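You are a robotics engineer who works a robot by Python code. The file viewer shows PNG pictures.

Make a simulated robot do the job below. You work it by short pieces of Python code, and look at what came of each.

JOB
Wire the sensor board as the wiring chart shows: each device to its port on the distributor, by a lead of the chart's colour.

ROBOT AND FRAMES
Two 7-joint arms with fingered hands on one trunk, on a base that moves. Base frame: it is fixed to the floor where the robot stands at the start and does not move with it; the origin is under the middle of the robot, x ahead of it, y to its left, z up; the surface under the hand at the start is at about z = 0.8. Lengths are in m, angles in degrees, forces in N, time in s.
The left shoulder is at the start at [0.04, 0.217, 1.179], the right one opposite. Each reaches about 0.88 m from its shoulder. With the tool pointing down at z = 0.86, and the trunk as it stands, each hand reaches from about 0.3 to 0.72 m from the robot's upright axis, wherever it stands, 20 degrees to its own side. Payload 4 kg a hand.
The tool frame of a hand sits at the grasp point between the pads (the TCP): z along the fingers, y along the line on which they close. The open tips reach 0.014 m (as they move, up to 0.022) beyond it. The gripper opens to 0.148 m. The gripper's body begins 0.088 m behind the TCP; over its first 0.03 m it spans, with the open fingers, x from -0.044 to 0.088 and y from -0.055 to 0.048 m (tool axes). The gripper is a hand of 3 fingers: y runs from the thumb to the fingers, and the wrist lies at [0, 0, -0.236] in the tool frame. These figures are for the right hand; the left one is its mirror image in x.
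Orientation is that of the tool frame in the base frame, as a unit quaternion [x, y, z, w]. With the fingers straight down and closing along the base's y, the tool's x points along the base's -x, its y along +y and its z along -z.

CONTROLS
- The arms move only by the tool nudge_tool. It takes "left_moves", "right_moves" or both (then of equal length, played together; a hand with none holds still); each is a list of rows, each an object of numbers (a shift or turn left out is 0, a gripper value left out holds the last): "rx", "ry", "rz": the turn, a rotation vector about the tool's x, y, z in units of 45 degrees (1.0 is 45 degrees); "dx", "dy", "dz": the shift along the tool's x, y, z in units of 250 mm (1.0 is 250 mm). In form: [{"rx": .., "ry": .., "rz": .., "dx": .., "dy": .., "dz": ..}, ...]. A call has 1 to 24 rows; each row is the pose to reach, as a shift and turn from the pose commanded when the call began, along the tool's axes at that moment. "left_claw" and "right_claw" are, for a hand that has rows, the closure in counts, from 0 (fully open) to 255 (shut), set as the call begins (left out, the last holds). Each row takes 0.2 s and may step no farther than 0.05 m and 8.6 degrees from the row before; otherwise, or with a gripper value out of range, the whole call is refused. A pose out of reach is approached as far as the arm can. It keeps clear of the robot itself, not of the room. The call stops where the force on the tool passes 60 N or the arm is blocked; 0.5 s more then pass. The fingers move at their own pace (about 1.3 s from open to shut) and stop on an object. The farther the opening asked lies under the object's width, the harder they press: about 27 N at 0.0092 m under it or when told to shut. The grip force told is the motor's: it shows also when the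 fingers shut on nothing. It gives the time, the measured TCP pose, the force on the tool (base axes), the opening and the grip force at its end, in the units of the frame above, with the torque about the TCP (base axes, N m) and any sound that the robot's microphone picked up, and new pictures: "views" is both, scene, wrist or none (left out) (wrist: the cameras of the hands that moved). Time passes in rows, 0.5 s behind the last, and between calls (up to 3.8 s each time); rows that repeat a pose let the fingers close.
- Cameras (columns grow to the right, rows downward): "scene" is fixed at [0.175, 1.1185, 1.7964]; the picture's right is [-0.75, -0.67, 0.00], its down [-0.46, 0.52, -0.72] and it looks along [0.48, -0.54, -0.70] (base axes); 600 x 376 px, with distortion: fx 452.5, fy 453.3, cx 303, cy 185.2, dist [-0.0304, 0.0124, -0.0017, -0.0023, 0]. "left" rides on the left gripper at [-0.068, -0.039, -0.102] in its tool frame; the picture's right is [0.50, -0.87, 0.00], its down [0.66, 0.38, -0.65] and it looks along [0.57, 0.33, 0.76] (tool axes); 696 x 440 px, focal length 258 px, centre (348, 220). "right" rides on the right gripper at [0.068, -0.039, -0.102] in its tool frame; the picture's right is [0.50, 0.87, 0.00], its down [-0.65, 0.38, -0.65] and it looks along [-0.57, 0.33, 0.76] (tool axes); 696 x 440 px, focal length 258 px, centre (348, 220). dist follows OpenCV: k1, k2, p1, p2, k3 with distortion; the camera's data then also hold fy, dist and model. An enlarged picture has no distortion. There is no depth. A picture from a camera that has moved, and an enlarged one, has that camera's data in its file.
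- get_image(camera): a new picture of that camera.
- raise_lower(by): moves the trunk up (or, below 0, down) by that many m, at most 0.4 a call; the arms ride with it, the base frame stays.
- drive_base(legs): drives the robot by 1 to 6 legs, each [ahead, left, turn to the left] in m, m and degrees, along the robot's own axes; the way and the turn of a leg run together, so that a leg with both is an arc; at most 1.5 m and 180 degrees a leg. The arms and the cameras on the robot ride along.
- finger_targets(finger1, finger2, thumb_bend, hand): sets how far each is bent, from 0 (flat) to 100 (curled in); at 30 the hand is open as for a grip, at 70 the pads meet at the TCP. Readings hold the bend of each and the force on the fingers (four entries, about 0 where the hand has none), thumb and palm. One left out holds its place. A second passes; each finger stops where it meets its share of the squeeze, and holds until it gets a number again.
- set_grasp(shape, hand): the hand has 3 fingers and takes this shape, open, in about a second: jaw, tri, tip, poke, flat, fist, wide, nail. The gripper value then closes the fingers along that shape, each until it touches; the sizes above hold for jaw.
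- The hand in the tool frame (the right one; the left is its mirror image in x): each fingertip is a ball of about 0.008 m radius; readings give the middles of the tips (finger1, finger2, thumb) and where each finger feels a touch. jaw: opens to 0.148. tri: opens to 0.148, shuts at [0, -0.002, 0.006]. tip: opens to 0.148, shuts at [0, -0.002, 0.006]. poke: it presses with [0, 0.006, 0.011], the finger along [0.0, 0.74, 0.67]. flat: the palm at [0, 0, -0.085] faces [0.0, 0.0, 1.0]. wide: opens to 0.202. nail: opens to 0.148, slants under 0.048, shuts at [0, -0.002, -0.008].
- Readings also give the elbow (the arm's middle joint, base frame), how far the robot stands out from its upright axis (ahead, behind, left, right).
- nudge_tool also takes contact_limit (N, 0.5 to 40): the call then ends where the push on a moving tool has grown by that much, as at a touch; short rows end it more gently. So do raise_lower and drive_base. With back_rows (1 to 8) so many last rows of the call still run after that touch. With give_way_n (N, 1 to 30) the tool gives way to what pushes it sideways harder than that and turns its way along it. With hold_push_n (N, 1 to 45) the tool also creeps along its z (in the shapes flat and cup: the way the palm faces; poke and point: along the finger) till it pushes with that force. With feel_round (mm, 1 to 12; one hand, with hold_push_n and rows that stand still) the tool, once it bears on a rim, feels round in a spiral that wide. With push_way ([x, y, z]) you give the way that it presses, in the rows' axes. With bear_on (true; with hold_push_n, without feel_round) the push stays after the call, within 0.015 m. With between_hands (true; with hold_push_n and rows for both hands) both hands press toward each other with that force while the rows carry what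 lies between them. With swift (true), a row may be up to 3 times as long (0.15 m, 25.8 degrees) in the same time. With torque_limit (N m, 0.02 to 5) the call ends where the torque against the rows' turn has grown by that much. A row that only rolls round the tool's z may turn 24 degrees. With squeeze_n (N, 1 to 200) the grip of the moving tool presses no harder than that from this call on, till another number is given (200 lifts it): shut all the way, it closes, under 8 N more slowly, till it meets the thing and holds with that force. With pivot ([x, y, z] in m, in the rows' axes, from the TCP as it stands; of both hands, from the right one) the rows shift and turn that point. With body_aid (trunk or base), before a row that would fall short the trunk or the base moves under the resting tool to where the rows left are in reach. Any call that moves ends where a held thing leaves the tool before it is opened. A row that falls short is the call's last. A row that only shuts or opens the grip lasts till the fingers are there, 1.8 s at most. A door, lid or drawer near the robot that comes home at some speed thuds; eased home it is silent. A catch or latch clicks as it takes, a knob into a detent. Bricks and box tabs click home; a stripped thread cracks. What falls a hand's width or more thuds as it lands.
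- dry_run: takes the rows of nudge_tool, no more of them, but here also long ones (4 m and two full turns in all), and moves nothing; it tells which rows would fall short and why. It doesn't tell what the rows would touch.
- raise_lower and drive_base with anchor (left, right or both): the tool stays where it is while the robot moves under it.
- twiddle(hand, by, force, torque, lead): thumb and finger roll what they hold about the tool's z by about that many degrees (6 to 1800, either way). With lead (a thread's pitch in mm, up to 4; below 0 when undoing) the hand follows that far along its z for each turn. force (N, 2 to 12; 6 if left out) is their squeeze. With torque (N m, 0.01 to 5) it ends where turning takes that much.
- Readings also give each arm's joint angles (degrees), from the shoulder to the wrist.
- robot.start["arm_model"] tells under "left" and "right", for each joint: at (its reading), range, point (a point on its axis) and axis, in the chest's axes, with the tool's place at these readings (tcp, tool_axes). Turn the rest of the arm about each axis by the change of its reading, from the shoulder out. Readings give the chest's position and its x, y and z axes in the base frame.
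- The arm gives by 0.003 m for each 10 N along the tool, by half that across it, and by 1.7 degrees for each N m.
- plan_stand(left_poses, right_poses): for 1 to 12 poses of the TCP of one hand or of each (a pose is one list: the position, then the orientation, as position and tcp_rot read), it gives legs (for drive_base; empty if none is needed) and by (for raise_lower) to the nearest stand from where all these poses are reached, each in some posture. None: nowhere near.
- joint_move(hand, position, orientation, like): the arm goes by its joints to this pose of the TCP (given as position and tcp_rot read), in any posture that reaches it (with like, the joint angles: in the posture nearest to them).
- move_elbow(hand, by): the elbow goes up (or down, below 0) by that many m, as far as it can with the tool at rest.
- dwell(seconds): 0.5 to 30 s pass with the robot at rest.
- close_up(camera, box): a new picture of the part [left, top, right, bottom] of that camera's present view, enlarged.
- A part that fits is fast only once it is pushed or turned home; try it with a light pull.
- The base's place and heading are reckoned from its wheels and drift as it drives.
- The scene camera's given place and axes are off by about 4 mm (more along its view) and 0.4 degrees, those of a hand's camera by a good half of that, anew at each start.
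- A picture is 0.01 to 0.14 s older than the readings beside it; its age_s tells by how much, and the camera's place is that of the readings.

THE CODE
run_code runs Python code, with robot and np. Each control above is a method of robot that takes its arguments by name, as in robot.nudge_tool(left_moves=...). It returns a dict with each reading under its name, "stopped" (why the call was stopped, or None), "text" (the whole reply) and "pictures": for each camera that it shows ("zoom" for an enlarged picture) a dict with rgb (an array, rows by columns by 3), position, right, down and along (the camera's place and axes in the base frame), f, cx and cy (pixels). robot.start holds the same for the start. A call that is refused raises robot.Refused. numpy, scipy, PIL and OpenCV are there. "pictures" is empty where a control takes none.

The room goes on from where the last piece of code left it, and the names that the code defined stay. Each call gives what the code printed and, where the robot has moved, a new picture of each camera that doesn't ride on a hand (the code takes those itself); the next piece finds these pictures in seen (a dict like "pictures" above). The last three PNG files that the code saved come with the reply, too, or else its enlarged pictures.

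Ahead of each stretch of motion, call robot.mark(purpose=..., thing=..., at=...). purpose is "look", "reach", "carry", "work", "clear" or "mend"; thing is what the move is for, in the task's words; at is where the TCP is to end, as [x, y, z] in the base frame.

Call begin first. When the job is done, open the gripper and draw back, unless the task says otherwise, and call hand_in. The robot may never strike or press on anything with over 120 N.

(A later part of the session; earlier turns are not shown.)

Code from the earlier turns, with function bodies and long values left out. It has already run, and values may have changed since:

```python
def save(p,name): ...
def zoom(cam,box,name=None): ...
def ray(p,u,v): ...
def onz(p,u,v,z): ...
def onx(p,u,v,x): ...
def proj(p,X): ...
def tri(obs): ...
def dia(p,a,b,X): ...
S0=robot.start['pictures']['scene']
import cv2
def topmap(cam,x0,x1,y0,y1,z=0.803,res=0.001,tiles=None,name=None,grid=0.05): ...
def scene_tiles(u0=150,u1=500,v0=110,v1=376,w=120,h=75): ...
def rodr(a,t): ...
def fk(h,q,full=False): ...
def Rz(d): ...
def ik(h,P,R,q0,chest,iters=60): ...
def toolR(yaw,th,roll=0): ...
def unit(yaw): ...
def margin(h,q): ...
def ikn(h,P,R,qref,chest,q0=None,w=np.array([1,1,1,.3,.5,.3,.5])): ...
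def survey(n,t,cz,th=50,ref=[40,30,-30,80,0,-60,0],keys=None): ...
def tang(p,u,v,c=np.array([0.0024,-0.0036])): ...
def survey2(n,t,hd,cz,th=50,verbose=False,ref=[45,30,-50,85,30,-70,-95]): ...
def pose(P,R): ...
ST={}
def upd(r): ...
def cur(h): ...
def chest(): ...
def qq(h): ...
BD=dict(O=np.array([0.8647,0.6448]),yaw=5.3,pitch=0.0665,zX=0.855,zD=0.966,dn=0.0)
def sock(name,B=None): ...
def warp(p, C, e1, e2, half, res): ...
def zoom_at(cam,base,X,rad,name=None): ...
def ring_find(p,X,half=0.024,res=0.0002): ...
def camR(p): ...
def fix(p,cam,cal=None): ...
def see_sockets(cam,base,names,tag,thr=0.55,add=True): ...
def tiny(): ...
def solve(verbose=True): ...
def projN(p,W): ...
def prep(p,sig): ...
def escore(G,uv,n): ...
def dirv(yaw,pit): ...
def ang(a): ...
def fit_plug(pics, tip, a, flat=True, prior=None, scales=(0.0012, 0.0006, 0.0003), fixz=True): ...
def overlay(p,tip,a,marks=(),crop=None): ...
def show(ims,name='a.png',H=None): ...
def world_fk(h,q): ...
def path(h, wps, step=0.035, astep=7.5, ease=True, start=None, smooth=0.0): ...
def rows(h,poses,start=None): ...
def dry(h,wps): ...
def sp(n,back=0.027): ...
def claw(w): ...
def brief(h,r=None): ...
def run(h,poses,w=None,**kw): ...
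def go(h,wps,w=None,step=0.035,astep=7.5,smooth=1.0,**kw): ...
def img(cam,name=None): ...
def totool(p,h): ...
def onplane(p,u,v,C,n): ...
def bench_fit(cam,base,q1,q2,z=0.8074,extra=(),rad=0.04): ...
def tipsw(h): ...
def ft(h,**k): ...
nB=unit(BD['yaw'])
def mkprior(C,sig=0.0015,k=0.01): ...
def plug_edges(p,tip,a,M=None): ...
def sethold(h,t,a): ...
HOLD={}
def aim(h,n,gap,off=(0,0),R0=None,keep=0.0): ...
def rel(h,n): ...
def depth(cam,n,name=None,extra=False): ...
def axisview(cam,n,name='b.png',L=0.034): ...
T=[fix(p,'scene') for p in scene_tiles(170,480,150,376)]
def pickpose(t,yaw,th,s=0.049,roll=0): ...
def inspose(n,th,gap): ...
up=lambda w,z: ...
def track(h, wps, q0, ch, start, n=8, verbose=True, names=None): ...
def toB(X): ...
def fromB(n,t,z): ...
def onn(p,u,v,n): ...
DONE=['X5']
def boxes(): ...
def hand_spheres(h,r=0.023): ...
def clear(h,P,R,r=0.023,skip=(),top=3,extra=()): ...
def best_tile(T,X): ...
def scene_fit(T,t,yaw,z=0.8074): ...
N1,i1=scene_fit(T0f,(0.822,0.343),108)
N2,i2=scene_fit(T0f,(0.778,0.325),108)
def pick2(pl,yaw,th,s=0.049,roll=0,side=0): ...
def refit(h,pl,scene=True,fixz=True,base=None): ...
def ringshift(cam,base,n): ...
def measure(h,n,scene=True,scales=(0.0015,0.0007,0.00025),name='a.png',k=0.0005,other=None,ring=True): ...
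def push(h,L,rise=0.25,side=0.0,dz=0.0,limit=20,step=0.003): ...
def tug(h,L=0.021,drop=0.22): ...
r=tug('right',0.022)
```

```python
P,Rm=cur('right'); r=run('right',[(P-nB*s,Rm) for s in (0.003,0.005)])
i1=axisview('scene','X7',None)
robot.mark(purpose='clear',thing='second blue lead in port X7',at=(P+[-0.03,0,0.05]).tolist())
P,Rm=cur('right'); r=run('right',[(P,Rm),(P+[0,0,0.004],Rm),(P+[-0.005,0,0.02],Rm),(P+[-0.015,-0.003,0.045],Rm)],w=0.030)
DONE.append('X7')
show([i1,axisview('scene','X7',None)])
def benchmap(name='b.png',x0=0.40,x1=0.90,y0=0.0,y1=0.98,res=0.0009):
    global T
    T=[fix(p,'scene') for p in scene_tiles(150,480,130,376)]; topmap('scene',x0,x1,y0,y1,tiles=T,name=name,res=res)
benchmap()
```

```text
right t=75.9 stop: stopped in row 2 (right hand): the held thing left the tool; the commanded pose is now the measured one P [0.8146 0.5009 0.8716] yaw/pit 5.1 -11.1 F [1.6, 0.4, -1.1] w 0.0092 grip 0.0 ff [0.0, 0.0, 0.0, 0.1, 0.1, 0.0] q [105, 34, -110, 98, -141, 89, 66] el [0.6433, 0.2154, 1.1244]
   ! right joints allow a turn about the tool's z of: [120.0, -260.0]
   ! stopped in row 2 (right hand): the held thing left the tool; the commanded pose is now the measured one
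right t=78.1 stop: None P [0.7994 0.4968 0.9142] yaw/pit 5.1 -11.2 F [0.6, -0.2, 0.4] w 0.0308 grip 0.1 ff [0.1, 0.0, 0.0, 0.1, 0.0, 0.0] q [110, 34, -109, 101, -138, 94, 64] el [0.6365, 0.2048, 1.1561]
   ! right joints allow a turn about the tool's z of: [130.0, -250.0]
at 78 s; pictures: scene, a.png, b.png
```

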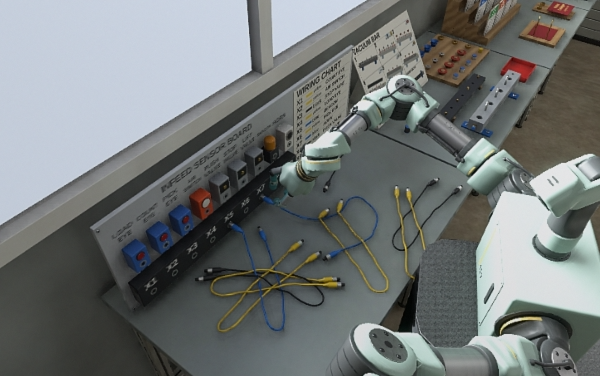

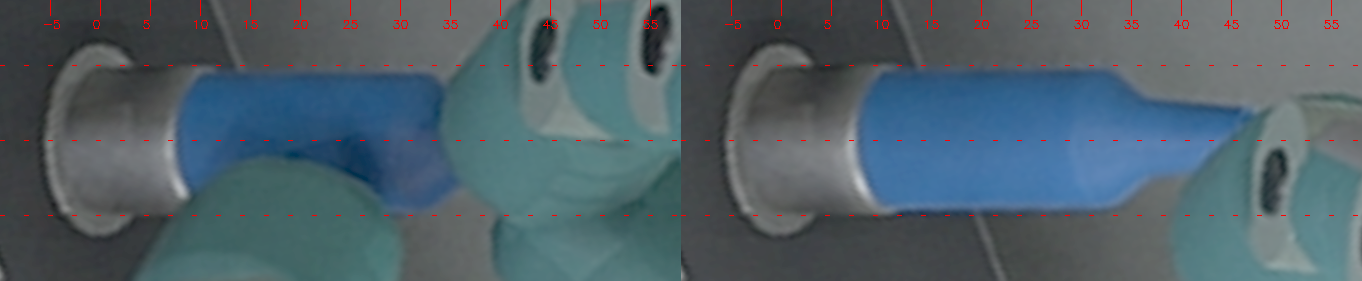

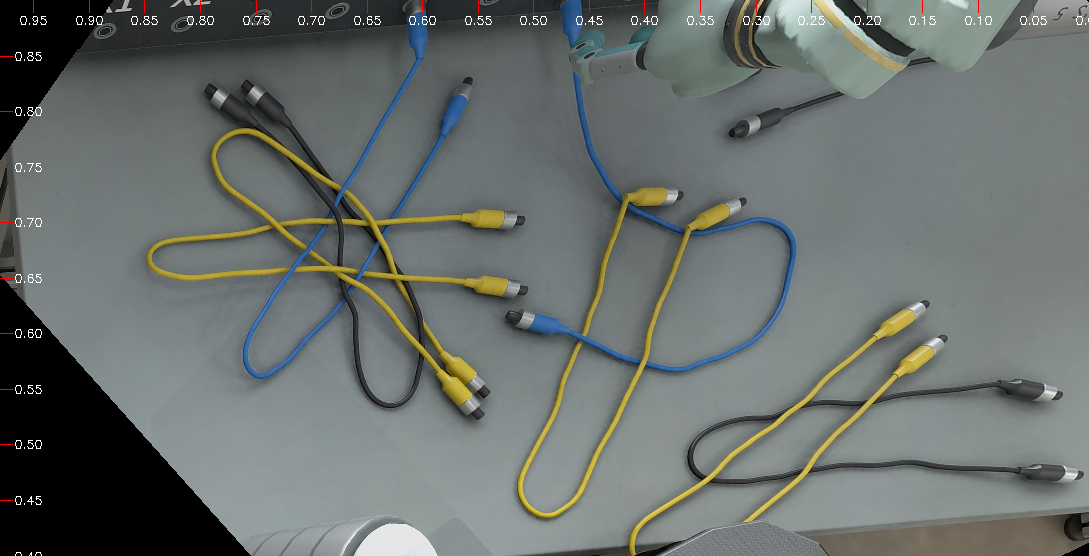

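```python
def pathclear(h,ps,r=0.023,skip=(),extra=()):
    w={}
    for P,R in ps:
        for s in clear(h,P,R,r,skip,top=2,extra=extra):
            k,d=s.split(); w[k]=min(w.get(k,999),int(d))
    return sorted(w.items(),key=lambda x:x[1])[:4]
def dr(h,wps):
    t=robot.dry_run(**{h+'_moves':rows(h,wps)})['text'].split('\n')[0]; print(t); return 'every row' in t
n1=pick2(N1,78,44,s=0.050,roll=-3,side=0.002); print(clear('right',*n1,extra=[('N2',N2)],top=4))
wp=[(np.array([0.785,0.36,0.90]),toolR(50,42)),up(n1,0.045)]
print(pathclear('right',path('right',wp,smooth=1)))
ok=dr('right',wp+[n1,up(n1,0.04),(np.array([0.78,0.37,0.88]),toolR(45,42)),inspose('X8',38,0.02),inspose('X8',38,-0.012)])
if ok:
    robot.mark(purpose='reach',thing='plug of the black lead for X8',at=n1[0].tolist())
    r=go('right',wp,step=0.025)
    b=img('right','a.png'); N1b,ims=refit('right',N1,base=b,scene=False); show(ims,'b.png',H=280)
else: tiny()
```

```text
['f21-N2 -5', 'f21-bench 4', 'f11-bench 8', 'cam-plate 10']
[('cam-plate', 10), ('th0-dist', 36), ('th1-dev7', 37), ('f20-plugX7', 37)]
every row is in reach
right t=81.3 stop: None P [0.8381 0.2966 0.8622] yaw/pit 77.7 -1.0 F [-0.6, 0.2, 0.6] w 0.0308 grip 0.0 ff [0.1, 0.0, 0.0, 0.0, 0.0, 0.1] q [96, 73, -103, 85, -71, 58, -69] el [0.5564, -0.0155, 1.0662]
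   ! right joints allow a turn about the tool's z of: [250.0, -100.0]
plug [0.8209 0.3415 0.8074] yaw 111.2 score 0.44 moved [-2.  -1.1  0. ]
at 81 s; pictures: scene, a.png, b.png
```

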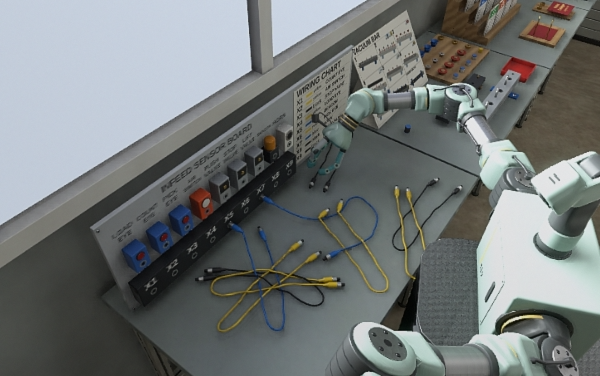

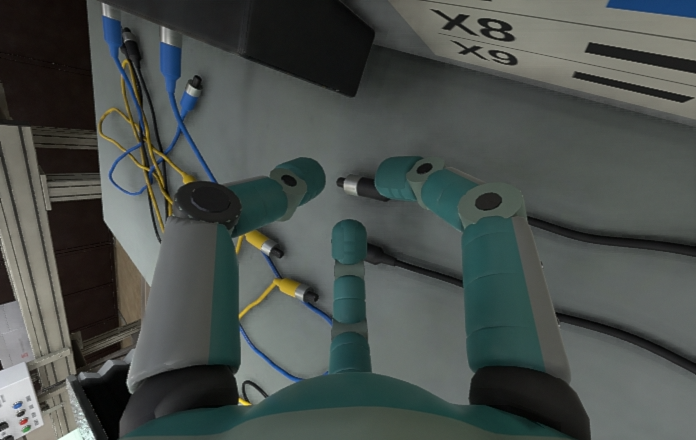

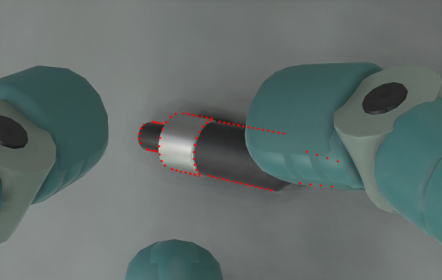

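```python
N1=N1b; n1=pick2(N1,78,44,s=0.051,roll=-3,side=0.001)
r=ft('right',finger1=66.5,finger2=66.5)
ps=path('right',[up(n1,0.014)],0.012,ease=False)
r=run('right',ps); print(ST['right_fingertips'])
r=go('right',[up(n1,-0.003)],step=0.004,contact_limit=4)
print('err',cur('right')[0]-n1[0],ST['right_fingertips'],tipsw('right')[:,2])
i1=zoom('right',[270,110,440,250])['rgb']; i2=zoom_at('scene',fix(S0,'scene'),cur('right')[0],0.045)['rgb']
show([np.asarray(i1).astype(np.uint8),np.asarray(i2).astype(np.uint8)],H=376)
```

```text
right t=82.2 P [0.8381 0.2966 0.8623] F [0.7, 0.5, -0.2] ff [0.1, 0.1, 0.1, 0.0, 0.0, 0.0] grip 0.1 tips [[0.0139, 0.0083, 0.0068], [-0.0125, 0.0085, 0.0063], [0.0001, -0.0235, 0.0062]] [66.0, 66.0, 62.0] z [0.8524 0.8512 0.8741] []
right t=83.4 stop: None P [0.8389 0.2937 0.8304] yaw/pit 78.1 -0.6 F [0.5, -0.6, 0.1] w 0.0185 grip 0.2 ff [0.0, 0.1, 0.0, 0.0, 0.0, 0.0] q [91, 73, -103, 84, -67, 54, -74] el [0.5594, -0.0125, 1.0551]
   ! right joints allow a turn about the tool's z of: [260.0, -100.0]
[[0.0139, 0.0083, 0.0068], [-0.0125, 0.0085, 0.0063], [0.0001, -0.0235, 0.0062]]
right t=85.3 stop: stopped in row 6 (right hand): the force on the tool changed by as much as was asked; the commanded pose now lies on the row's line, as far along as the tool got P [0.8378 0.2953 0.8192] yaw/pit 78.1 -0.9 F [1.0, 1.1, 5.4] w 0.0185 grip 2.6 ff [0.1, 4.9, 0.0, 0.0, 0.0, 0.1] q [90, 72, -102, 83, -66, 53, -74] el [0.5598, -0.006, 1.053]
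   ! right_touch: [-, [-0.0107, 0.0116, 0.0135], -]
   ! right joints allow a turn about the tool's z of: [260.0, -100.0]
   ! stopped in row 6 (right hand): the force on the tool changed by as much as was asked; the commanded pose now lies on the row's line, as far along as the tool got
err [-0.      0.0016  0.003 ] [[0.0139, 0.0083, 0.0068], [-0.0125, 0.0085, 0.0063], [0.0001, -0.0235, 0.0062]] [0.8093 0.8081 0.8311]
at 86 s; pictures: scene, a.png
```

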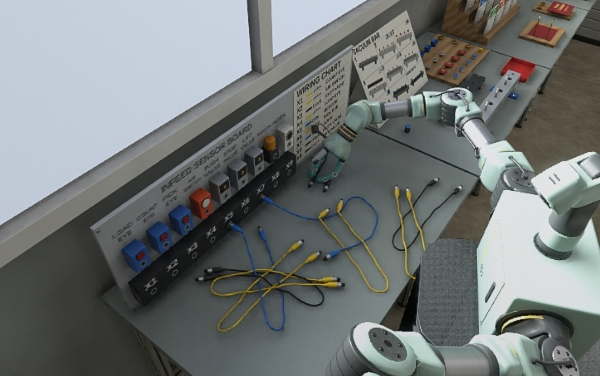

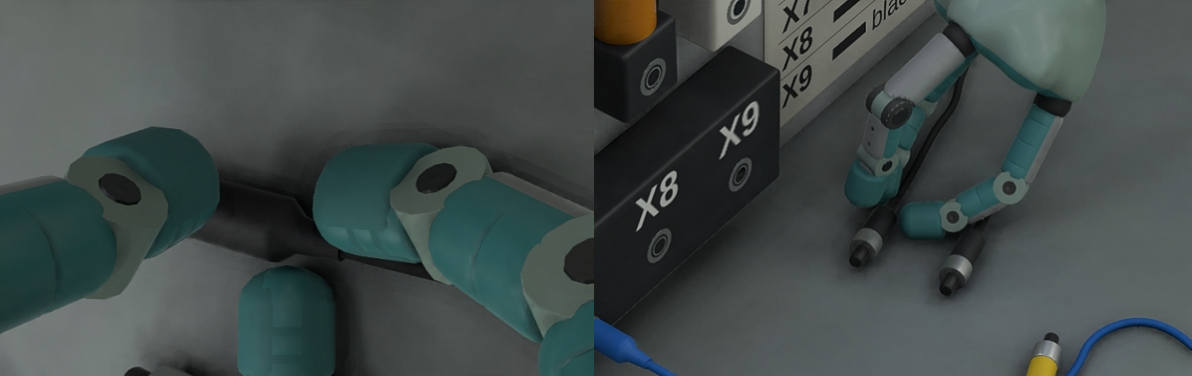

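```python
r=ft('right',finger1=80,finger2=80)
def peek(h,rad=0.045):
    i1=zoom(h,[270,110,440,250] if h=='right' else [256,110,426,250])['rgb']; i2=zoom_at('scene',fix(S0,'scene'),cur(h)[0],rad)['rgb']
    show([np.clip((np.asarray(i)/255.)**0.7*255,0,255).astype(np.uint8) for i in (i1,i2)],H=330)
peek('right')
```

```text
right t=86.9 P [0.8372 0.2934 0.8169] F [0.5, 0.4, 0.5] ff [0.0, 0.1, 0.1, 0.0, 0.0, 0.0] grip 0.0 tips [[-0.0095, -0.0069, -0.0123], [-0.0024, 0.0025, 0.0], [0.0001, -0.0235, 0.0062]] [82.0, 74.0, 37.0] z [0.8301 0.8151 0.8287] []
at 87 s; pictures: scene, a.png
```

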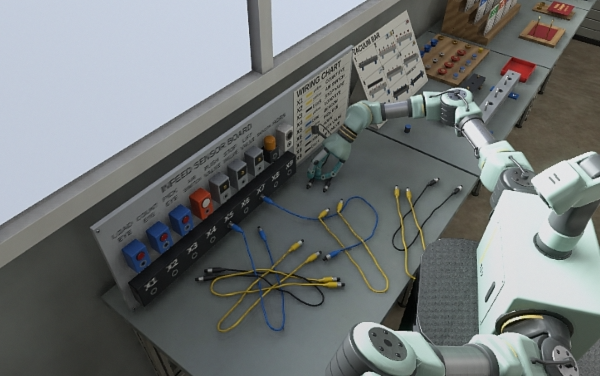

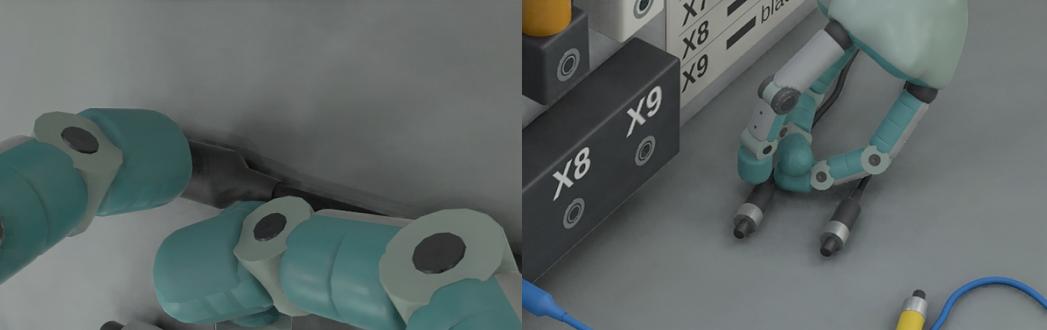

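```python
P,Rm=cur('right')
robot.mark(purpose='mend',thing='plug of the black lead for X8',at=(P+[-0.004,0.012,0.0]).tolist())
Rn=toolR(76,45)
r=run('right',[(P+[0,0,0.008],Rm),(P+[-0.002,0.003,0.018],Rm)])
r=go('right',[(P+[-0.006,0.012,0.028],Rn)],w=0.028,step=0.008,astep=2)
print(ST['right_fingertips'])
b=img('right'); N1,ims=refit('right',N1,base=b); N2,ims2=refit('right',N2,base=b); show(ims+ims2[1:],'b.png',H=280)
```

```text
right t=87.9 stop: None P [0.836  0.2957 0.8342] yaw/pit 78.2 -1.3 F [0.8, 0.0, 0.1] w 0.0105 grip 0.0 ff [0.0, 0.1, 0.0, 0.1, 0.0, 0.0] q [92, 73, -102, 85, -69, 55, -71] el [0.5571, -0.0082, 1.0559]
   ! right joints allow a turn about the tool's z of: [260.0, -100.0]
right t=88.9 stop: None P [0.8312 0.306  0.8455] yaw/pit 76.0 -0.1 F [-0.6, 0.0, -0.3] w 0.0585 grip 0.0 ff [0.0, 0.0, 0.0, 0.1, 0.0, 0.0] q [92, 73, -102, 86, -69, 54, -66] el [0.5581, -0.0114, 1.0618]
   ! right joints allow a turn about the tool's z of: [250.0, -100.0]
[[0.0188, 0.0108, 0.0058], [-0.0184, 0.0116, 0.006], [-0.0005, -0.0521, 0.0064]]
plug [0.8242 0.3493 0.8074] yaw 109.3 score 0.71 moved [3.4 7.8 0. ]
plug [0.7788 0.3259 0.8074] yaw 107.5 score 0.65 moved [0.7 0.2 0. ]
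at 90 s; pictures: scene, b.png
```

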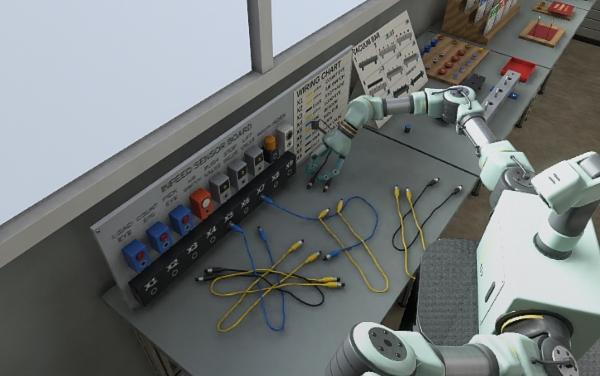

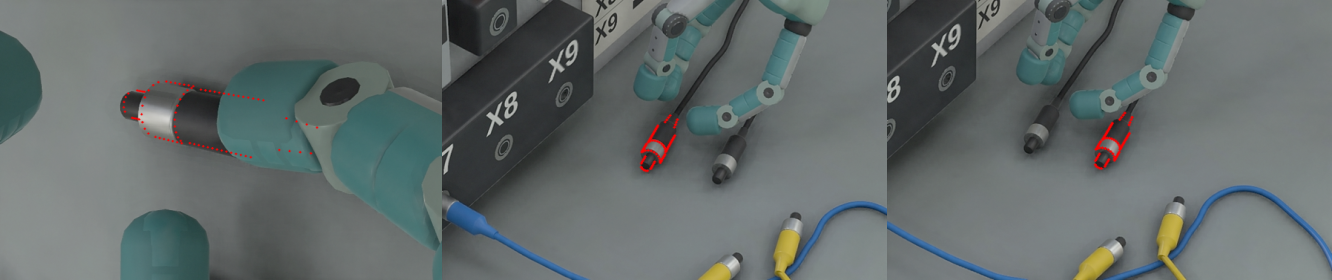

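```python
def pickb(pl,yaw=None,th=45,s=0.036,side=0):
    yaw=ang(pl[1])[0] if yaw is None else yaw
    R=toolR(yaw,th); return pl[0]-s*pl[1]+unit(yaw+90)*side+[0,0,0.001]-R@np.array([0,0.008,0.006]),R
for yaw,th in ((72,45),(76,45),(80,45),(80,48),(84,48),(76,42)):
    print(yaw,th,clear('right',*pickb(N1,yaw,th),r=0.022,extra=[('N2',N2)],top=4))
# distance from the hand camera to the chart plate, by the present pose
print(toB(fix(b,'right')['position']))
zoom('scene',[300,100,350,135],'a.png');
```

```text
72 45 ['f21-N2 -1', 'f11-bench 8', 'f21-bench 8', 'cam-plate 13']
76 45 ['f21-N2 -0', 'cam-plate 8', 'f11-bench 8', 'f21-bench 8']
80 45 ['f21-N2 -0', 'cam-plate 3', 'f11-bench 8', 'f21-bench 8']
80 48 ['f21-N2 -1', 'cam-plate 5', 'f11-bench 7', 'f21-bench 7']
84 48 ['f21-N2 -1', 'cam-plate 0', 'f11-bench 7', 'f21-bench 7']
76 42 ['f21-N2 1', 'cam-plate 6', 'f11-bench 9', 'f21-bench 9']
[-0.0028 -0.3891  0.9467]
at 90 s; pictures: a.png
```

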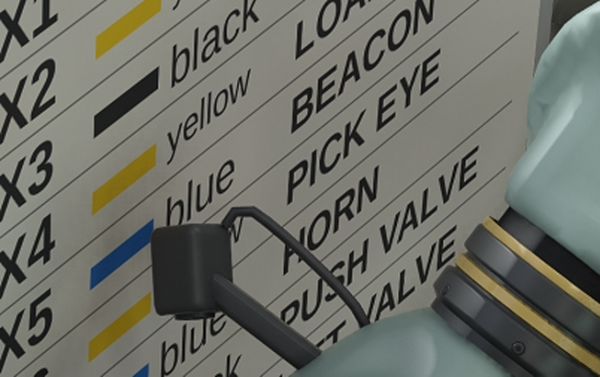

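```python
def setdown(h,pose_,pre=0.016,limit=5,w=None,first=True):
    if first: r=go(h,[up(pose_,pre)],w=w,step=0.012)
    r=go(h,[up(pose_,-0.002)],step=0.004,contact_limit=limit)
    print('   err',np.round((cur(h)[0]-pose_[0])*1000,1),ST[h+'_fingertips'],tipsw(h)[:,2]); return r
n1=pickb(N1,78,45)
r=setdown('right',n1)
ff=ST['right_finger forces']
if min(ff[:2])>0.7 and abs(tipsw('right')[0,2]-tipsw('right')[1,2])<0.0025:
    r=ft('right',finger1=71,finger2=71); r=ft('right',finger1=78,finger2=78)
peek('right')
```

```text
right t=90.5 stop: None P [0.8357 0.3178 0.8344] yaw/pit 77.6 -0.2 F [-0.8, 0.7, -0.1] w 0.0269 grip 0.1 ff [0.1, 0.1, 0.0, 0.0, 0.0, 0.0] q [91, 71, -102, 84, -67, 54, -69] el [0.5717, -0.0012, 1.0554]
   ! right joints allow a turn about the tool's z of: [260.0, -100.0]
right t=92.5 stop: stopped in row 6 (right hand): the force on the tool changed by as much as was asked; the commanded pose now lies on the row's line, as far along as the tool got P [0.8369 0.3177 0.8215] yaw/pit 78.3 0.2 F [0.8, 0.7, 1.4] w 0.0274 grip 0.1 ff [0.0, 2.5, 0.1, 0.1, 0.1, 0.0] q [88, 70, -101, 82, -65, 54, -72] el [0.5698, 0.0042, 1.0495]
   ! right_touch: [-, [-0.0411, 0.0293, -0.0166], -]
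   ! right joints allow a turn about the tool's z of: [260.0, -100.0]
   ! stopped in row 6 (right hand): the force on the tool changed by as much as was asked; the commanded pose now lies on the row's line, as far along as the tool got
   err [0.4 0.9 3.2] [[0.0188, 0.0108, 0.0058], [-0.0189, 0.0129, 0.0058], [-0.0006, -0.0224, 0.0062]] [0.8098 0.8082 0.833 ]
at 92 s; pictures: scene, a.png
```

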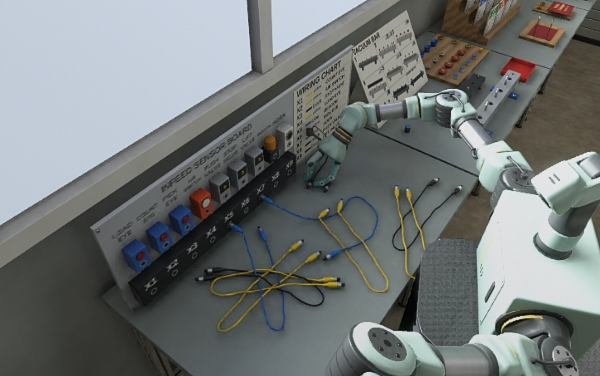

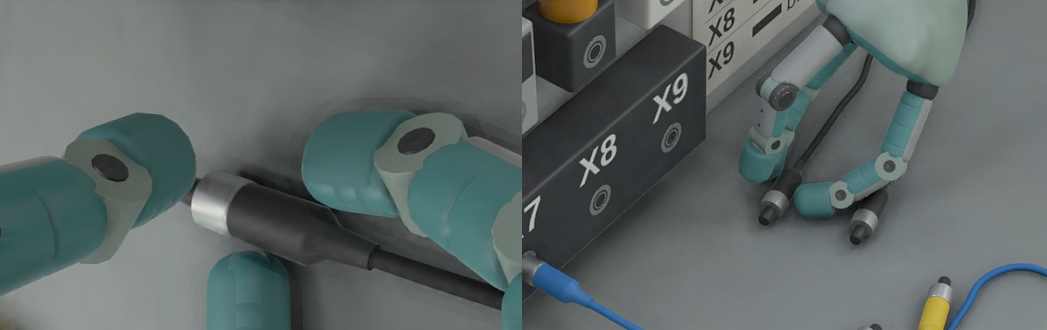

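```python
P,Rm=cur('right')
r=run('right',[(P+[0.001,0,-0.0025],Rm)]); print(tipsw('right')[:,2])
r=ft('right',finger1=68.5,finger2=68.5)
t=np.array(ST['right_fingertips'])
if abs(t[0,0]+t[1,0])<0.005: r=ft('right',finger1=77,finger2=77)
peek('right')
```

```text
right t=93.2 stop: None P [0.8365 0.3166 0.8193] yaw/pit 78.2 0.3 F [-1.5, 0.4, 5.1] w 0.0284 grip 0.0 ff [0.9, 3.5, 0.0, 0.0, 0.1, 0.1] q [88, 70, -100, 82, -65, 53, -72] el [0.5686, 0.0019, 1.0476]
   ! right_touch: [[0.0157, 0.0142, 0.0156], [-0.0161, 0.0142, 0.0134], -]
   ! right joints allow a turn about the tool's z of: [260.0, -100.0]
[0.8075 0.8085 0.8309]
right t=94.1 P [0.8361 0.3166 0.819 ] F [0.6, -0.5, 3.3] ff [2.7, 3.3, 0.0, 0.0, 0.1, 0.0] grip 3.3 tips [[0.015, 0.0068, 0.0077], [-0.016, 0.0071, 0.0091], [-0.0006, -0.0224, 0.0062]] [65.0, 65.0, 63.0] z [0.8088 0.8075 0.8306] ['right_touch: [[0.0097, 0.0097, 0.013], [-0.0104, 0.0092, 0.0146], -]']
right t=95.1 P [0.8375 0.3171 0.8193] F [-0.4, 0.1, 0.6] ff [8.3, 8.4, 0.0, 0.0, 0.0, 0.1] grip 7.8 tips [[0.0122, 0.0033, 0.0063], [-0.014, 0.0019, 0.0072], [-0.0006, -0.0224, 0.0062]] [67.0, 67.0, 63.0] z [0.8126 0.8128 0.8309] ['right_touch: [[0.007, 0.0038, 0.0057], [-0.0086, 0.002, 0.0069], -]']
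at 95 s; pictures: scene, a.png
```

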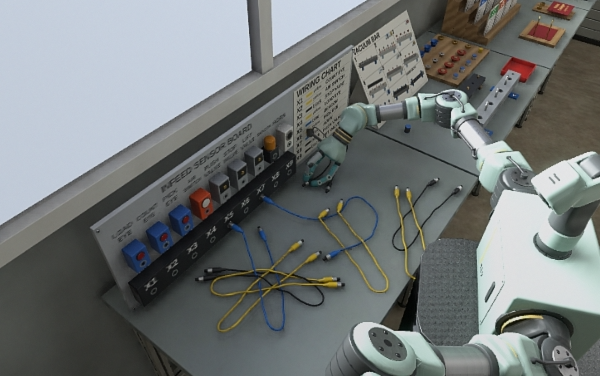

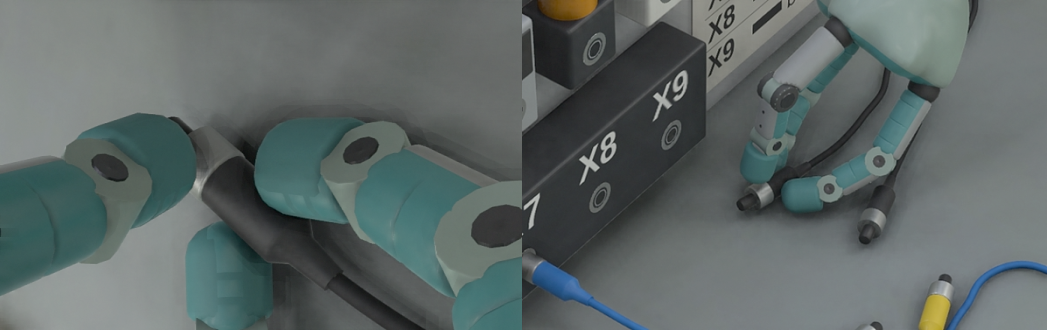

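```python
def guess_hold(h,th,s=0.036):
    a=np.array([0,-np.cos(np.radians(th)),np.sin(np.radians(th))]); t=np.array(ST[h+'_fingertips'])
    c=(t[0]+t[1])/2; HOLD[h]=(c+np.array([0,0.001,0.001])+a*s,a)
def measure(h,n,scene=True,scales=(0.0015,0.0007,0.00025),name='a.png',k=0.0005,other=None,ring=True,sp=0.034,smax=0.029):
    P,Rm=cur(h); tt,at=HOLD[h]; t0=P+Rm@tt; a0=Rm@at
    base=fix(img(h),h); pics=[fix(zoom_at(h,base,t0-a0*0.014,0.026),h)]
    if ring:
        d=ringshift(h,base,n); pics[0]['position']=pics[0]['position']+d; print('cam shift',np.round(d*1000,1),end=' ')
    if scene: pics.append(fix(zoom_at('scene',fix(S0,'scene'),t0-a0*0.016,0.03),'scene'))
    if other: pics.append(fix(zoom_at(other,fix(img(other),other),t0-a0*0.016,0.03),other))
    for p in pics: p['smax']=smax
    tp=np.array(ST[h+'_fingertips']); C=P+Rm@((tp[0]+tp[1])/2+[0,0.001,0.001]); best=None
    for ds in (0,-0.004,0.004):
        o=fit_plug(pics,t0+a0*ds,a0,flat=False,prior=mkprior(C,k=k),scales=scales)
        if best is None or o[2]>best[2]: best=o
    t,a,s=best
    old=rel(h,n); sethold(h,t,a); d=C-t
    print('was',old,'now (n,t,z,yaw,pitch)',rel(h,n),'score %.2f'%s,'s %.1f'%(-d@a*1000),'pinch off',np.round(1000*Rz(-BD['yaw'])@(d-(d@a)*a),1),'th %.0f'%np.degrees(np.arcsin(HOLD[h][1][2])))
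    ims=[overlay(pics[0],t,a,[sock(n)])]
    for p in pics[1:]:
        c=proj(p,t0-a0*0.012).astype(int); q=dict(p); x0=int(np.clip(c[0]-80,0,p['rgb'].shape[1]-160)); y0=int(np.clip(c[1]-80,0,p['rgb'].shape[0]-160))
        q['rgb']=cv2.resize(np.asarray(p['rgb']).astype(np.uint8)[y0:y0+160,x0:x0+160],None,fx=2.75,fy=2.75,interpolation=cv2.INTER_CUBIC); q['f']=p['f']*2.75; q['cx']=(p['cx']-x0+.5)*2.75-.5; q['cy']=(p['cy']-y0+.5)*2.75-.5
        ims.append(overlay(q,t,a,[sock(n)]))
    show(ims,name,H=300); return base
guess_hold('right',43,0.033); P,Rm=cur('right'); Rx=toolR(BD['yaw'],43)
wp=[(P+[-0.012,0,0.03],Rm),(np.array([0.80,0.365,0.868]),toolR(45,44)),aim('right','X8',0.014,R0=Rx)]
print(pathclear('right',path('right',wp,smooth=1)))
if dr('right',wp+[aim('right','X8',-0.01,R0=Rx)]):
    robot.mark(purpose='carry',thing='black lead to port X8',at=aim('right','X8',0,R0=Rx)[0].tolist())
    r=go('right',wp,step=0.018,astep=6)
    b=measure('right','X8')
else: tiny()
```

```text
[('cam-plate', 12), ('th0-dist', 20), ('f21-bench', 26), ('f20-plugX7', 28)]
every row is in reach
right t=99.0 stop: None P [0.8213 0.436  0.869 ] yaw/pit 5.0 -2.2 F [0.1, -0.3, -0.7] w 0.0133 grip 8.4 ff [8.4, 8.3, 0.0, 0.1, 0.0, 0.1] q [101, 45, -108, 111, -159, 94, 68] el [0.6384, 0.145, 1.1049]
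   ! right_touch: [[0.007, 0.0049, 0.0064], [-0.0076, 0.0022, 0.0064], -]
   ! right joints allow a turn about the tool's z of: [110.0, -270.0]
cam shift [0.7 0.7 1. ] was [-15.5   1.6   0.5  -0.   -0.2] now (n,t,z,yaw,pitch) [-13.3   5.    2.1   8.2   4.7] score 0.62 s 36.0 pinch off [-0.2  1.1  0.9] th 38
at 99 s; pictures: scene, a.png
```

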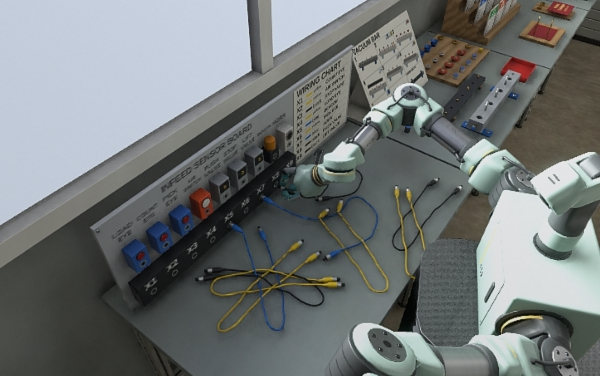

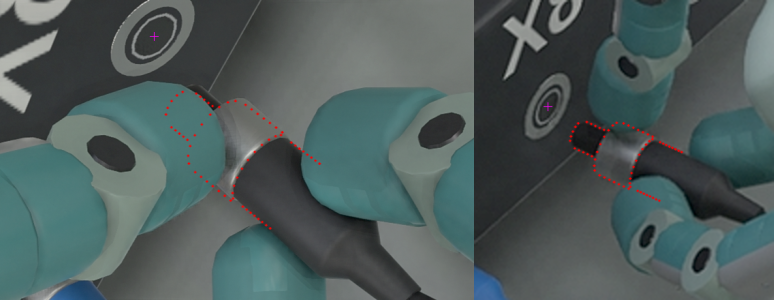

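```python
def measure(h,n,scene=True,scales=(0.0015,0.0007,0.00025),name='a.png',k=0.0005,other=None,ring=True,smax=0.06):
    P,Rm=cur(h); tt,at=HOLD[h]; t0=P+Rm@tt; a0=Rm@at
    base=fix(img(h),h); pics=[fix(zoom_at(h,base,t0-a0*0.022,0.032),h)]
    if ring:
        d=ringshift(h,base,n); pics[0]['position']=pics[0]['position']+d; print('cam shift',np.round(d*1000,1),end=' ')
    if scene: pics.append(fix(zoom_at('scene',fix(S0,'scene'),t0-a0*0.022,0.03),'scene'))
    if other: pics.append(fix(zoom_at(other,fix(img(other),other),t0-a0*0.022,0.04),other))
    for p in pics: p['smax']=smax
    tp=np.array(ST[h+'_fingertips']); C=P+Rm@((tp[0]+tp[1])/2+[0,0.001,0.001]); best=None
    for ds,dy,dp in ((0,0,0),(-0.004,0,0),(0.004,0,0),(0,6,0),(0,-6,0),(0,0,6)):
        y,pt=ang(a0); a1=dirv(y+dy,pt+dp); t1=t0-0.035*a0+(0.035+ds)*a1
        o=fit_plug(pics,t1,a1,flat=False,prior=mkprior(C,k=k),scales=scales)
        if best is None or o[2]>best[2]: best=o
    t,a,s=best
    old=rel(h,n); sethold(h,t,a); d=C-t
    print('was',old,'now (n,t,z,yaw,pitch)',rel(h,n),'score %.2f'%s,'s %.1f'%(-d@a*1000),'pinch off',np.round(1000*Rz(-BD['yaw'])@(d-(d@a)*a),1),'th %.0f'%np.degrees(np.arcsin(HOLD[h][1][2])))
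    ims=[overlay(pics[0],t,a,[sock(n)])[:,100:620]]
    for p in pics[1:]:
        c=proj(p,t0-a0*0.02).astype(int); q=dict(p); x0=int(np.clip(c[0]-100,0,p['rgb'].shape[1]-200)); y0=int(np.clip(c[1]-88,0,p['rgb'].shape[0]-176))
        q['rgb']=cv2.resize(np.asarray(p['rgb']).astype(np.uint8)[y0:y0+176,x0:x0+200],None,fx=2.5,fy=2.5,interpolation=cv2.INTER_CUBIC); q['f']=p['f']*2.5; q['cx']=(p['cx']-x0+.5)*2.5-.5; q['cy']=(p['cy']-y0+.5)*2.5-.5
        ims.append(overlay(q,t,a,[sock(n)]))
    show(ims,name,H=350); return base
b=measure('right','X8')
wp=[aim('right','X8',0.004,keep=2),aim('right','X8',-0.006,keep=2)]; print(clear('right',*aim('right','X8',-0.005,keep=2),r=0.0224)); dr('right',wp)
```

```text
cam shift [0.7 0.7 1. ] was [-13.3   5.    2.1   8.2   4.7] now (n,t,z,yaw,pitch) [-13.6   4.9   1.8   6.6   2.7] score 0.62 s 35.6 pinch off [-0.   0.2 -0.1] th 40
['th0-dist 3', 'th2-dev8 17', 'f21-plugX7 18']
every row is in reach
at 99 s; pictures: scene, a.png
```

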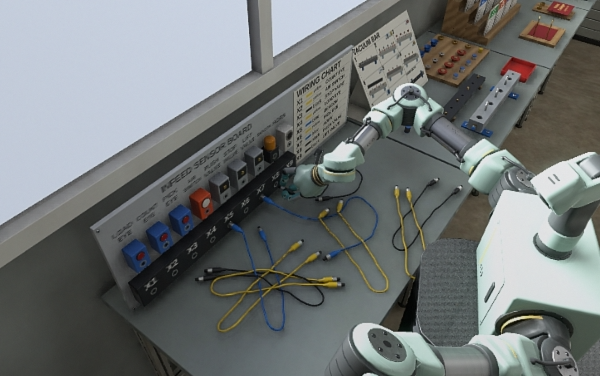

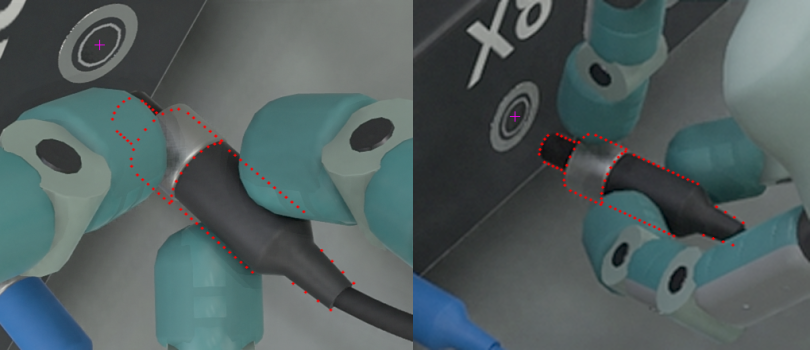

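```python
def fmask(p):
    im=cv2.GaussianBlur(np.asarray(p['rgb']).astype(np.float32),(0,0),1.5)+3; r,g,b=im[...,0],im[...,1],im[...,2]
    m=((g/r>1.22)&(b/g<1.15)&(b/g>0.8))|((g/r>1.105)&(b/g<0.97)&(b/g>0.8)&(g>60))
    return cv2.morphologyEx(m.astype(np.uint8),cv2.MORPH_OPEN,np.ones((5,5),np.uint8))
_pe=plug_edges
def plug_edges(p,tip,a,M=None):
    uv,n,l=_pe(p,tip,a,M); k=p.get('keep')
    return (uv,n,l) if k is None or len(k)!=len(l) else (uv[k],n[k],l[k])
def setvis(p,t,a):
    p.pop('keep',None); uv,n,l=_pe(p,t,a); m=fmask(p); px=p['f']/((t-p['position'])@p['along'])*0.001
    A=proj(p,t); B=proj(p,t-0.05*a); d=(B-A)/np.linalg.norm(B-A); foot=A+np.clip(((uv-A)@d),2*px,None)[:,None]*d
    inw=foot-uv; inw/=np.linalg.norm(inw,axis=1)[:,None]+1e-9; k=np.ones(len(l),bool); H,W=m.shape
    for q in (uv+inw*px*1.3,uv+inw*px*1.3+d*px,uv+inw*px*1.3-d*px):
        k&=(q[:,0]>2)&(q[:,0]<W-3)&(q[:,1]>2)&(q[:,1]<H-3); k&=m[np.clip(q[:,1],0,H-1).astype(int),np.clip(q[:,0],0,W-1).astype(int)]==0
    if k.sum()>=6: p['keep']=k; p['w']=k.mean()**0.5
    else: p['w']=0
_fp=fit_plug
def fit_plug(pics,tip,a,**kw):
    for p in pics: p.pop('keep',None); p.pop('w',None)
    t,b,s=_fp(pics,tip,a,**kw)
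    for p in pics: setvis(p,t,b)
    kw['scales']=kw.get('scales',(0.0012,0.0006,0.0003))[-2:]
    return _fp(pics,t,b,**kw)
b=measure('right','X8')
```

```text
cam shift [0.7 0.7 1. ] was [-13.6   4.9   1.8   6.6   2.7] now (n,t,z,yaw,pitch) [-13.2   3.8   0.8   5.3   1.6] score 0.73 s 35.9 pinch off [-0.1  0.5  0.3] th 41
at 99 s; pictures: a.png
```

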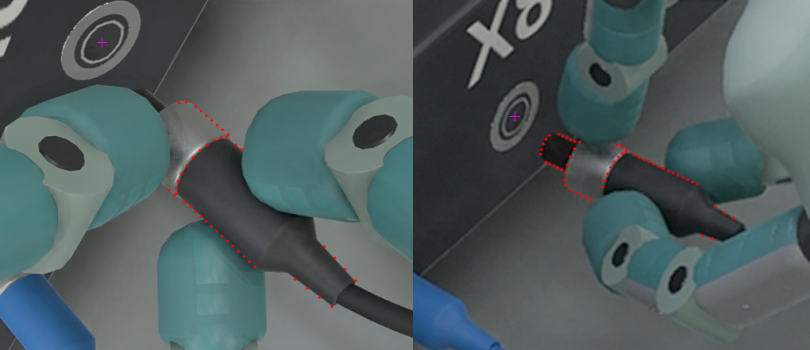

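```python
def enter(h,n,keep=1.5,off=(0,0),d=0.008):
    w1=aim(h,n,0.004,keep=keep,off=off); w2=aim(h,n,-d,keep=keep,off=off)
    ps=path(h,[w1],0.005,3,ease=False)+path(h,[w2],0.003,ease=False,start=w1)
    r=run(h,ps,contact_limit=5); print('   rel',rel(h,n),'F',np.round(Rz(-BD['yaw'])@np.array(ST[h+'_force']),1))
    show([axisview(h,n,None),axisview('scene',n,None)],H=230); return r
robot.mark(purpose='work',thing='black lead into port X8',at=aim('right','X8',-0.005)[0].tolist())
r=enter('right','X8')
```

```text
right t=101.2 stop: stopped in row 6 (right hand): the force on the tool changed by as much as was asked; the commanded pose now lies on the row's line, as far along as the tool got P [0.8412 0.4347 0.867 ] yaw/pit 1.0 -3.7 F [-2.8, -0.4, 0.1] w 0.0144 grip 8.5 ff [8.4, 9.1, 0.0, 0.0, 0.1, 0.0] q [100, 43, -108, 104, -156, 94, 67] el [0.6404, 0.1554, 1.0988]
   ! right_touch: [[0.0083, 0.0047, 0.0057], [-0.0084, 0.0041, 0.007], -]
   ! right joints allow a turn about the tool's z of: [110.0, -270.0]
   ! stopped in row 6 (right hand): the force on the tool changed by as much as was asked; the commanded pose now lies on the row's line, as far along as the tool got
   rel [ 6.4 -1.8 -2.3  1.3  0.1] F [-2.8 -0.2  0.1]
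at 101 s; pictures: scene, a.png
```

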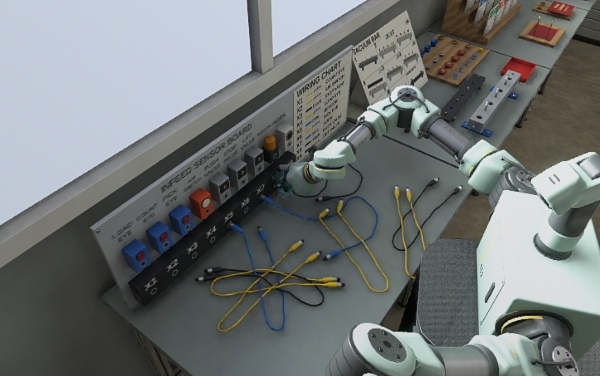

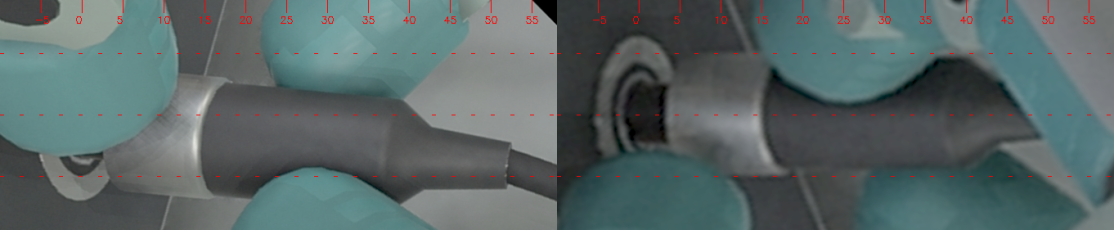

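```python
r=push('right',0.005,rise=0.3,limit=6); i0=axisview('scene','X8',None)
def regrip(h,n,dz=-0.0015,back=0.0455):
    r=ft(h,finger1=64,finger2=64); P,Rm=cur(h)
    Pn=sock(n)-nB*back+[0,0,dz]-Rm@np.array([0,0.002,0.006])
    r=go(h,[(Pn,Rm)],step=0.012); i1=axisview('scene',n,None); return i1
i1=regrip('right','X8')
show([i0,i1],H=230); axisview('right','X8','b.png');
```

```text
right t=102.0 stop: None P [0.8432 0.4351 0.8692] yaw/pit 1.2 -3.5 F [-7.4, -0.5, -0.2] w 0.0151 grip 9.6 ff [9.0, 9.7, 0.1, 0.0, 0.0, 0.1] q [100, 43, -107, 104, -156, 94, 67] el [0.6404, 0.1554, 1.0988]
   ! right_touch: [[0.0081, 0.0063, 0.0059], [-0.0084, 0.0049, 0.0081], -]
   ! right joints allow a turn about the tool's z of: [110.0, -260.0]
   F(n,t,z) [-7.4  0.1 -0.2] [[0.0124, 0.0049, 0.0064], [-0.0134, 0.0054, 0.0067]]
right t=103.1 P [0.8459 0.4346 0.8699] F [-2.5, 0.2, 0.3] ff [0.0, 0.1, 0.0, 0.0, 2.4, 0.1] grip 1.5 tips [[0.0172, 0.0072, 0.0069], [-0.016, 0.0086, 0.0079], [0.0001, -0.0201, 0.0047]] [64.0, 64.0, 63.0] z [0.8599 0.8583 0.8798] ['right_touch: [-, -, [-0.0021, -0.0265, 0.0087]]']
right t=104.1 stop: None P [0.8253 0.4371 0.865 ] yaw/pit 1.1 -3.4 F [0.3, 1.0, -1.2] w 0.0193 grip 0.1 ff [0.1, 0.0, 0.0, 0.0, 0.0, 0.0] q [100, 43, -108, 108, -158, 96, 70] el [0.6414, 0.1565, 1.0988]
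   ! right joints allow a turn about the tool's z of: [110.0, -270.0]
at 104 s; pictures: scene, a.png, b.png
```

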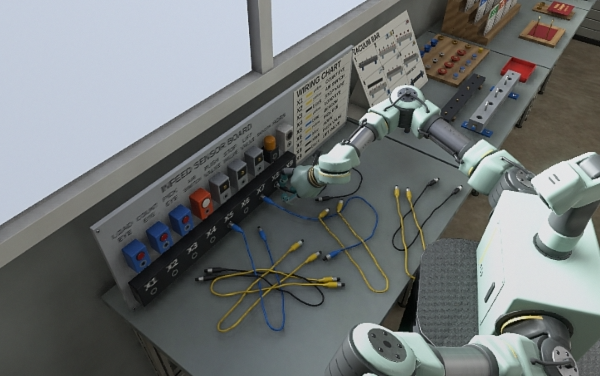

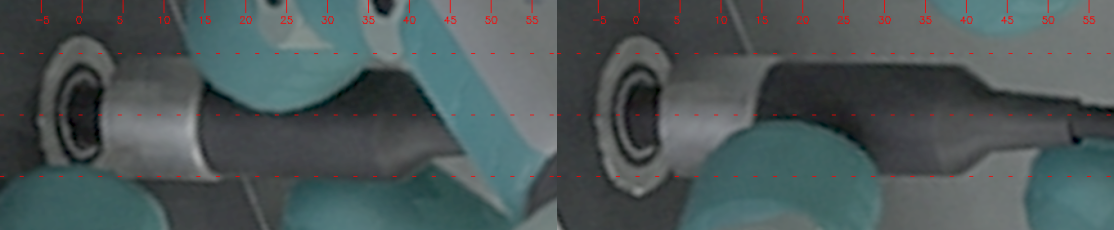

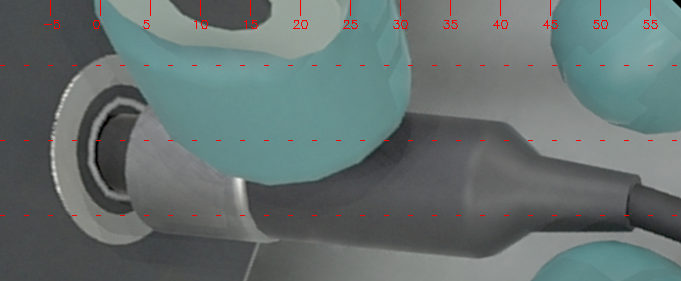

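```python
r=ft('right',finger1=78,finger2=78); i0=axisview('scene','X8',None)
t=np.array(ST['right_fingertips'])
if abs(t[0,0]+t[1,0])<0.005 and t[0,0]-t[1,0]>0.011:
    r=push('right',0.021,rise=0.2,limit=23)
show([i0,axisview('scene','X8',None)],H=230)
```

```text
right t=105.1 P [0.8241 0.4366 0.8652] F [-2.9, -0.6, -0.1] ff [9.7, 9.4, 0.0, 0.1, 4.0, 0.0] grip 11.5 tips [[0.0087, 0.0021, 0.002], [-0.0072, 0.0019, 0.0008], [-0.0003, -0.0229, 0.0055]] [71.0, 72.0, 62.0] z [0.8623 0.8634 0.8764] ['right_touch: [[0.0033, 0.0015, 0.0006], [-0.0033, -0.0005, 0.0025], [0.0, -0.019, 0.0095]]']
right t=107.1 stop: None P [0.837  0.4385 0.8664] yaw/pit 1.2 -4.1 F [-20.5, -2.8, 0.5] w 0.0147 grip 17.4 ff [16.2, 17.7, 0.1, 0.1, 1.1, 0.0] q [100, 42, -107, 104, -156, 94, 67] el [0.6426, 0.1607, 1.1006]
   ! right_touch: [[0.0055, 0.0052, 0.0017], [-0.0029, 0.0038, 0.0026], [0.0001, -0.0167, 0.0102]]
   ! right joints allow a turn about the tool's z of: [110.0, -260.0]
   ! heard: snap
   F(n,t,z) [-20.7  -1.    0.5] [[0.0103, 0.0063, 0.0021], [-0.0057, 0.0075, 0.0018]]
at 107 s; pictures: scene, a.png
```

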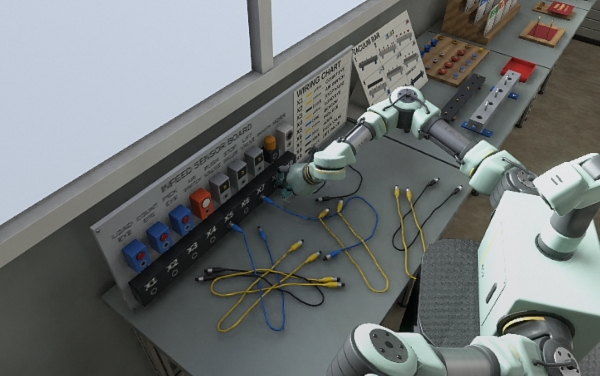

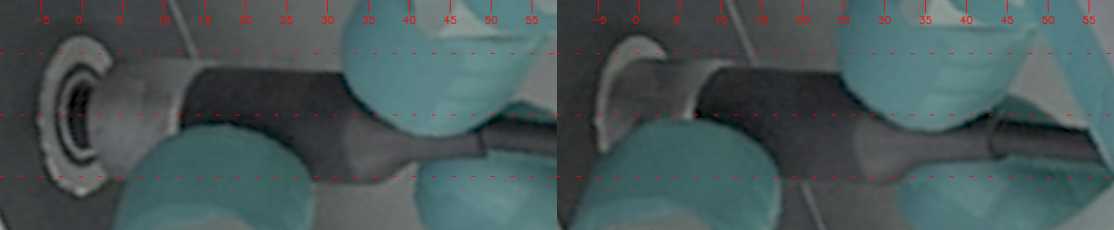

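```python
robot.mark(purpose='clear',thing='black lead in port X8',at=[0.73,0.27,0.97])
P,Rm=cur('right'); r=run('right',[(P-nB*s+[0,0,-0.15*s],Rm) for s in (0.009,0.016,0.019)])
r=ft('right',finger1=62,finger2=62); P,Rm=cur('right')
DONE.append('X8')
wp=[(P+[-0.012,0,0.045],Rm),(np.array([0.73,0.27,0.97]),toolR(55,42))]; print(pathclear('right',path('right',wp,smooth=1)))
r=go('right',wp,step=0.028)
benchmap(); show([axisview('scene',n,None)[:,:450] for n in ('X5','X7','X8')],H=200)
```

```text
right t=108.3 stop: None P [0.831  0.4369 0.8656] yaw/pit 1.2 -2.9 F [7.5, 1.2, -0.4] w 0.0129 grip 11.2 ff [8.3, 8.3, 0.1, 0.0, 4.5, 0.0] q [100, 43, -108, 108, -158, 96, 69] el [0.6399, 0.1599, 1.1005]
   ! right_touch: [[0.004, 0.0001, 0.0005], [-0.0021, -0.0006, 0.0019], [-0.0005, -0.02, 0.0107]]
   ! right joints allow a turn about the tool's z of: [110.0, -270.0]
right t=109.4 P [0.8278 0.4358 0.865 ] F [0.3, 0.1, -0.4] ff [0.1, 0.0, 0.0, 0.0, 0.2, 0.0] grip 0.3 tips [[0.02, 0.0119, 0.0042], [-0.0204, 0.0104, 0.0046], [-0.0001, -0.0242, 0.0068]] [62.0, 62.0, 62.0] z [0.8539 0.8546 0.876 ] []
[('f20-plugX8', 6), ('f10-plugX8', 7), ('th0-dev8', 41), ('th0-dev9', 53)]
right t=112.2 stop: None P [0.7301 0.2709 0.9711] yaw/pit 55.1 -2.8 F [-1.3, 0.6, 0.0] w 0.026 grip 0.0 ff [0.0, 0.0, 0.1, 0.0, 0.0, 0.1] q [114, 89, -96, 122, -105, 74, -14] el [0.4786, -0.079, 1.0677]
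   ! right joints allow a turn about the tool's z of: [180.0, -150.0]
at 112 s; pictures: scene, b.png, a.png
```

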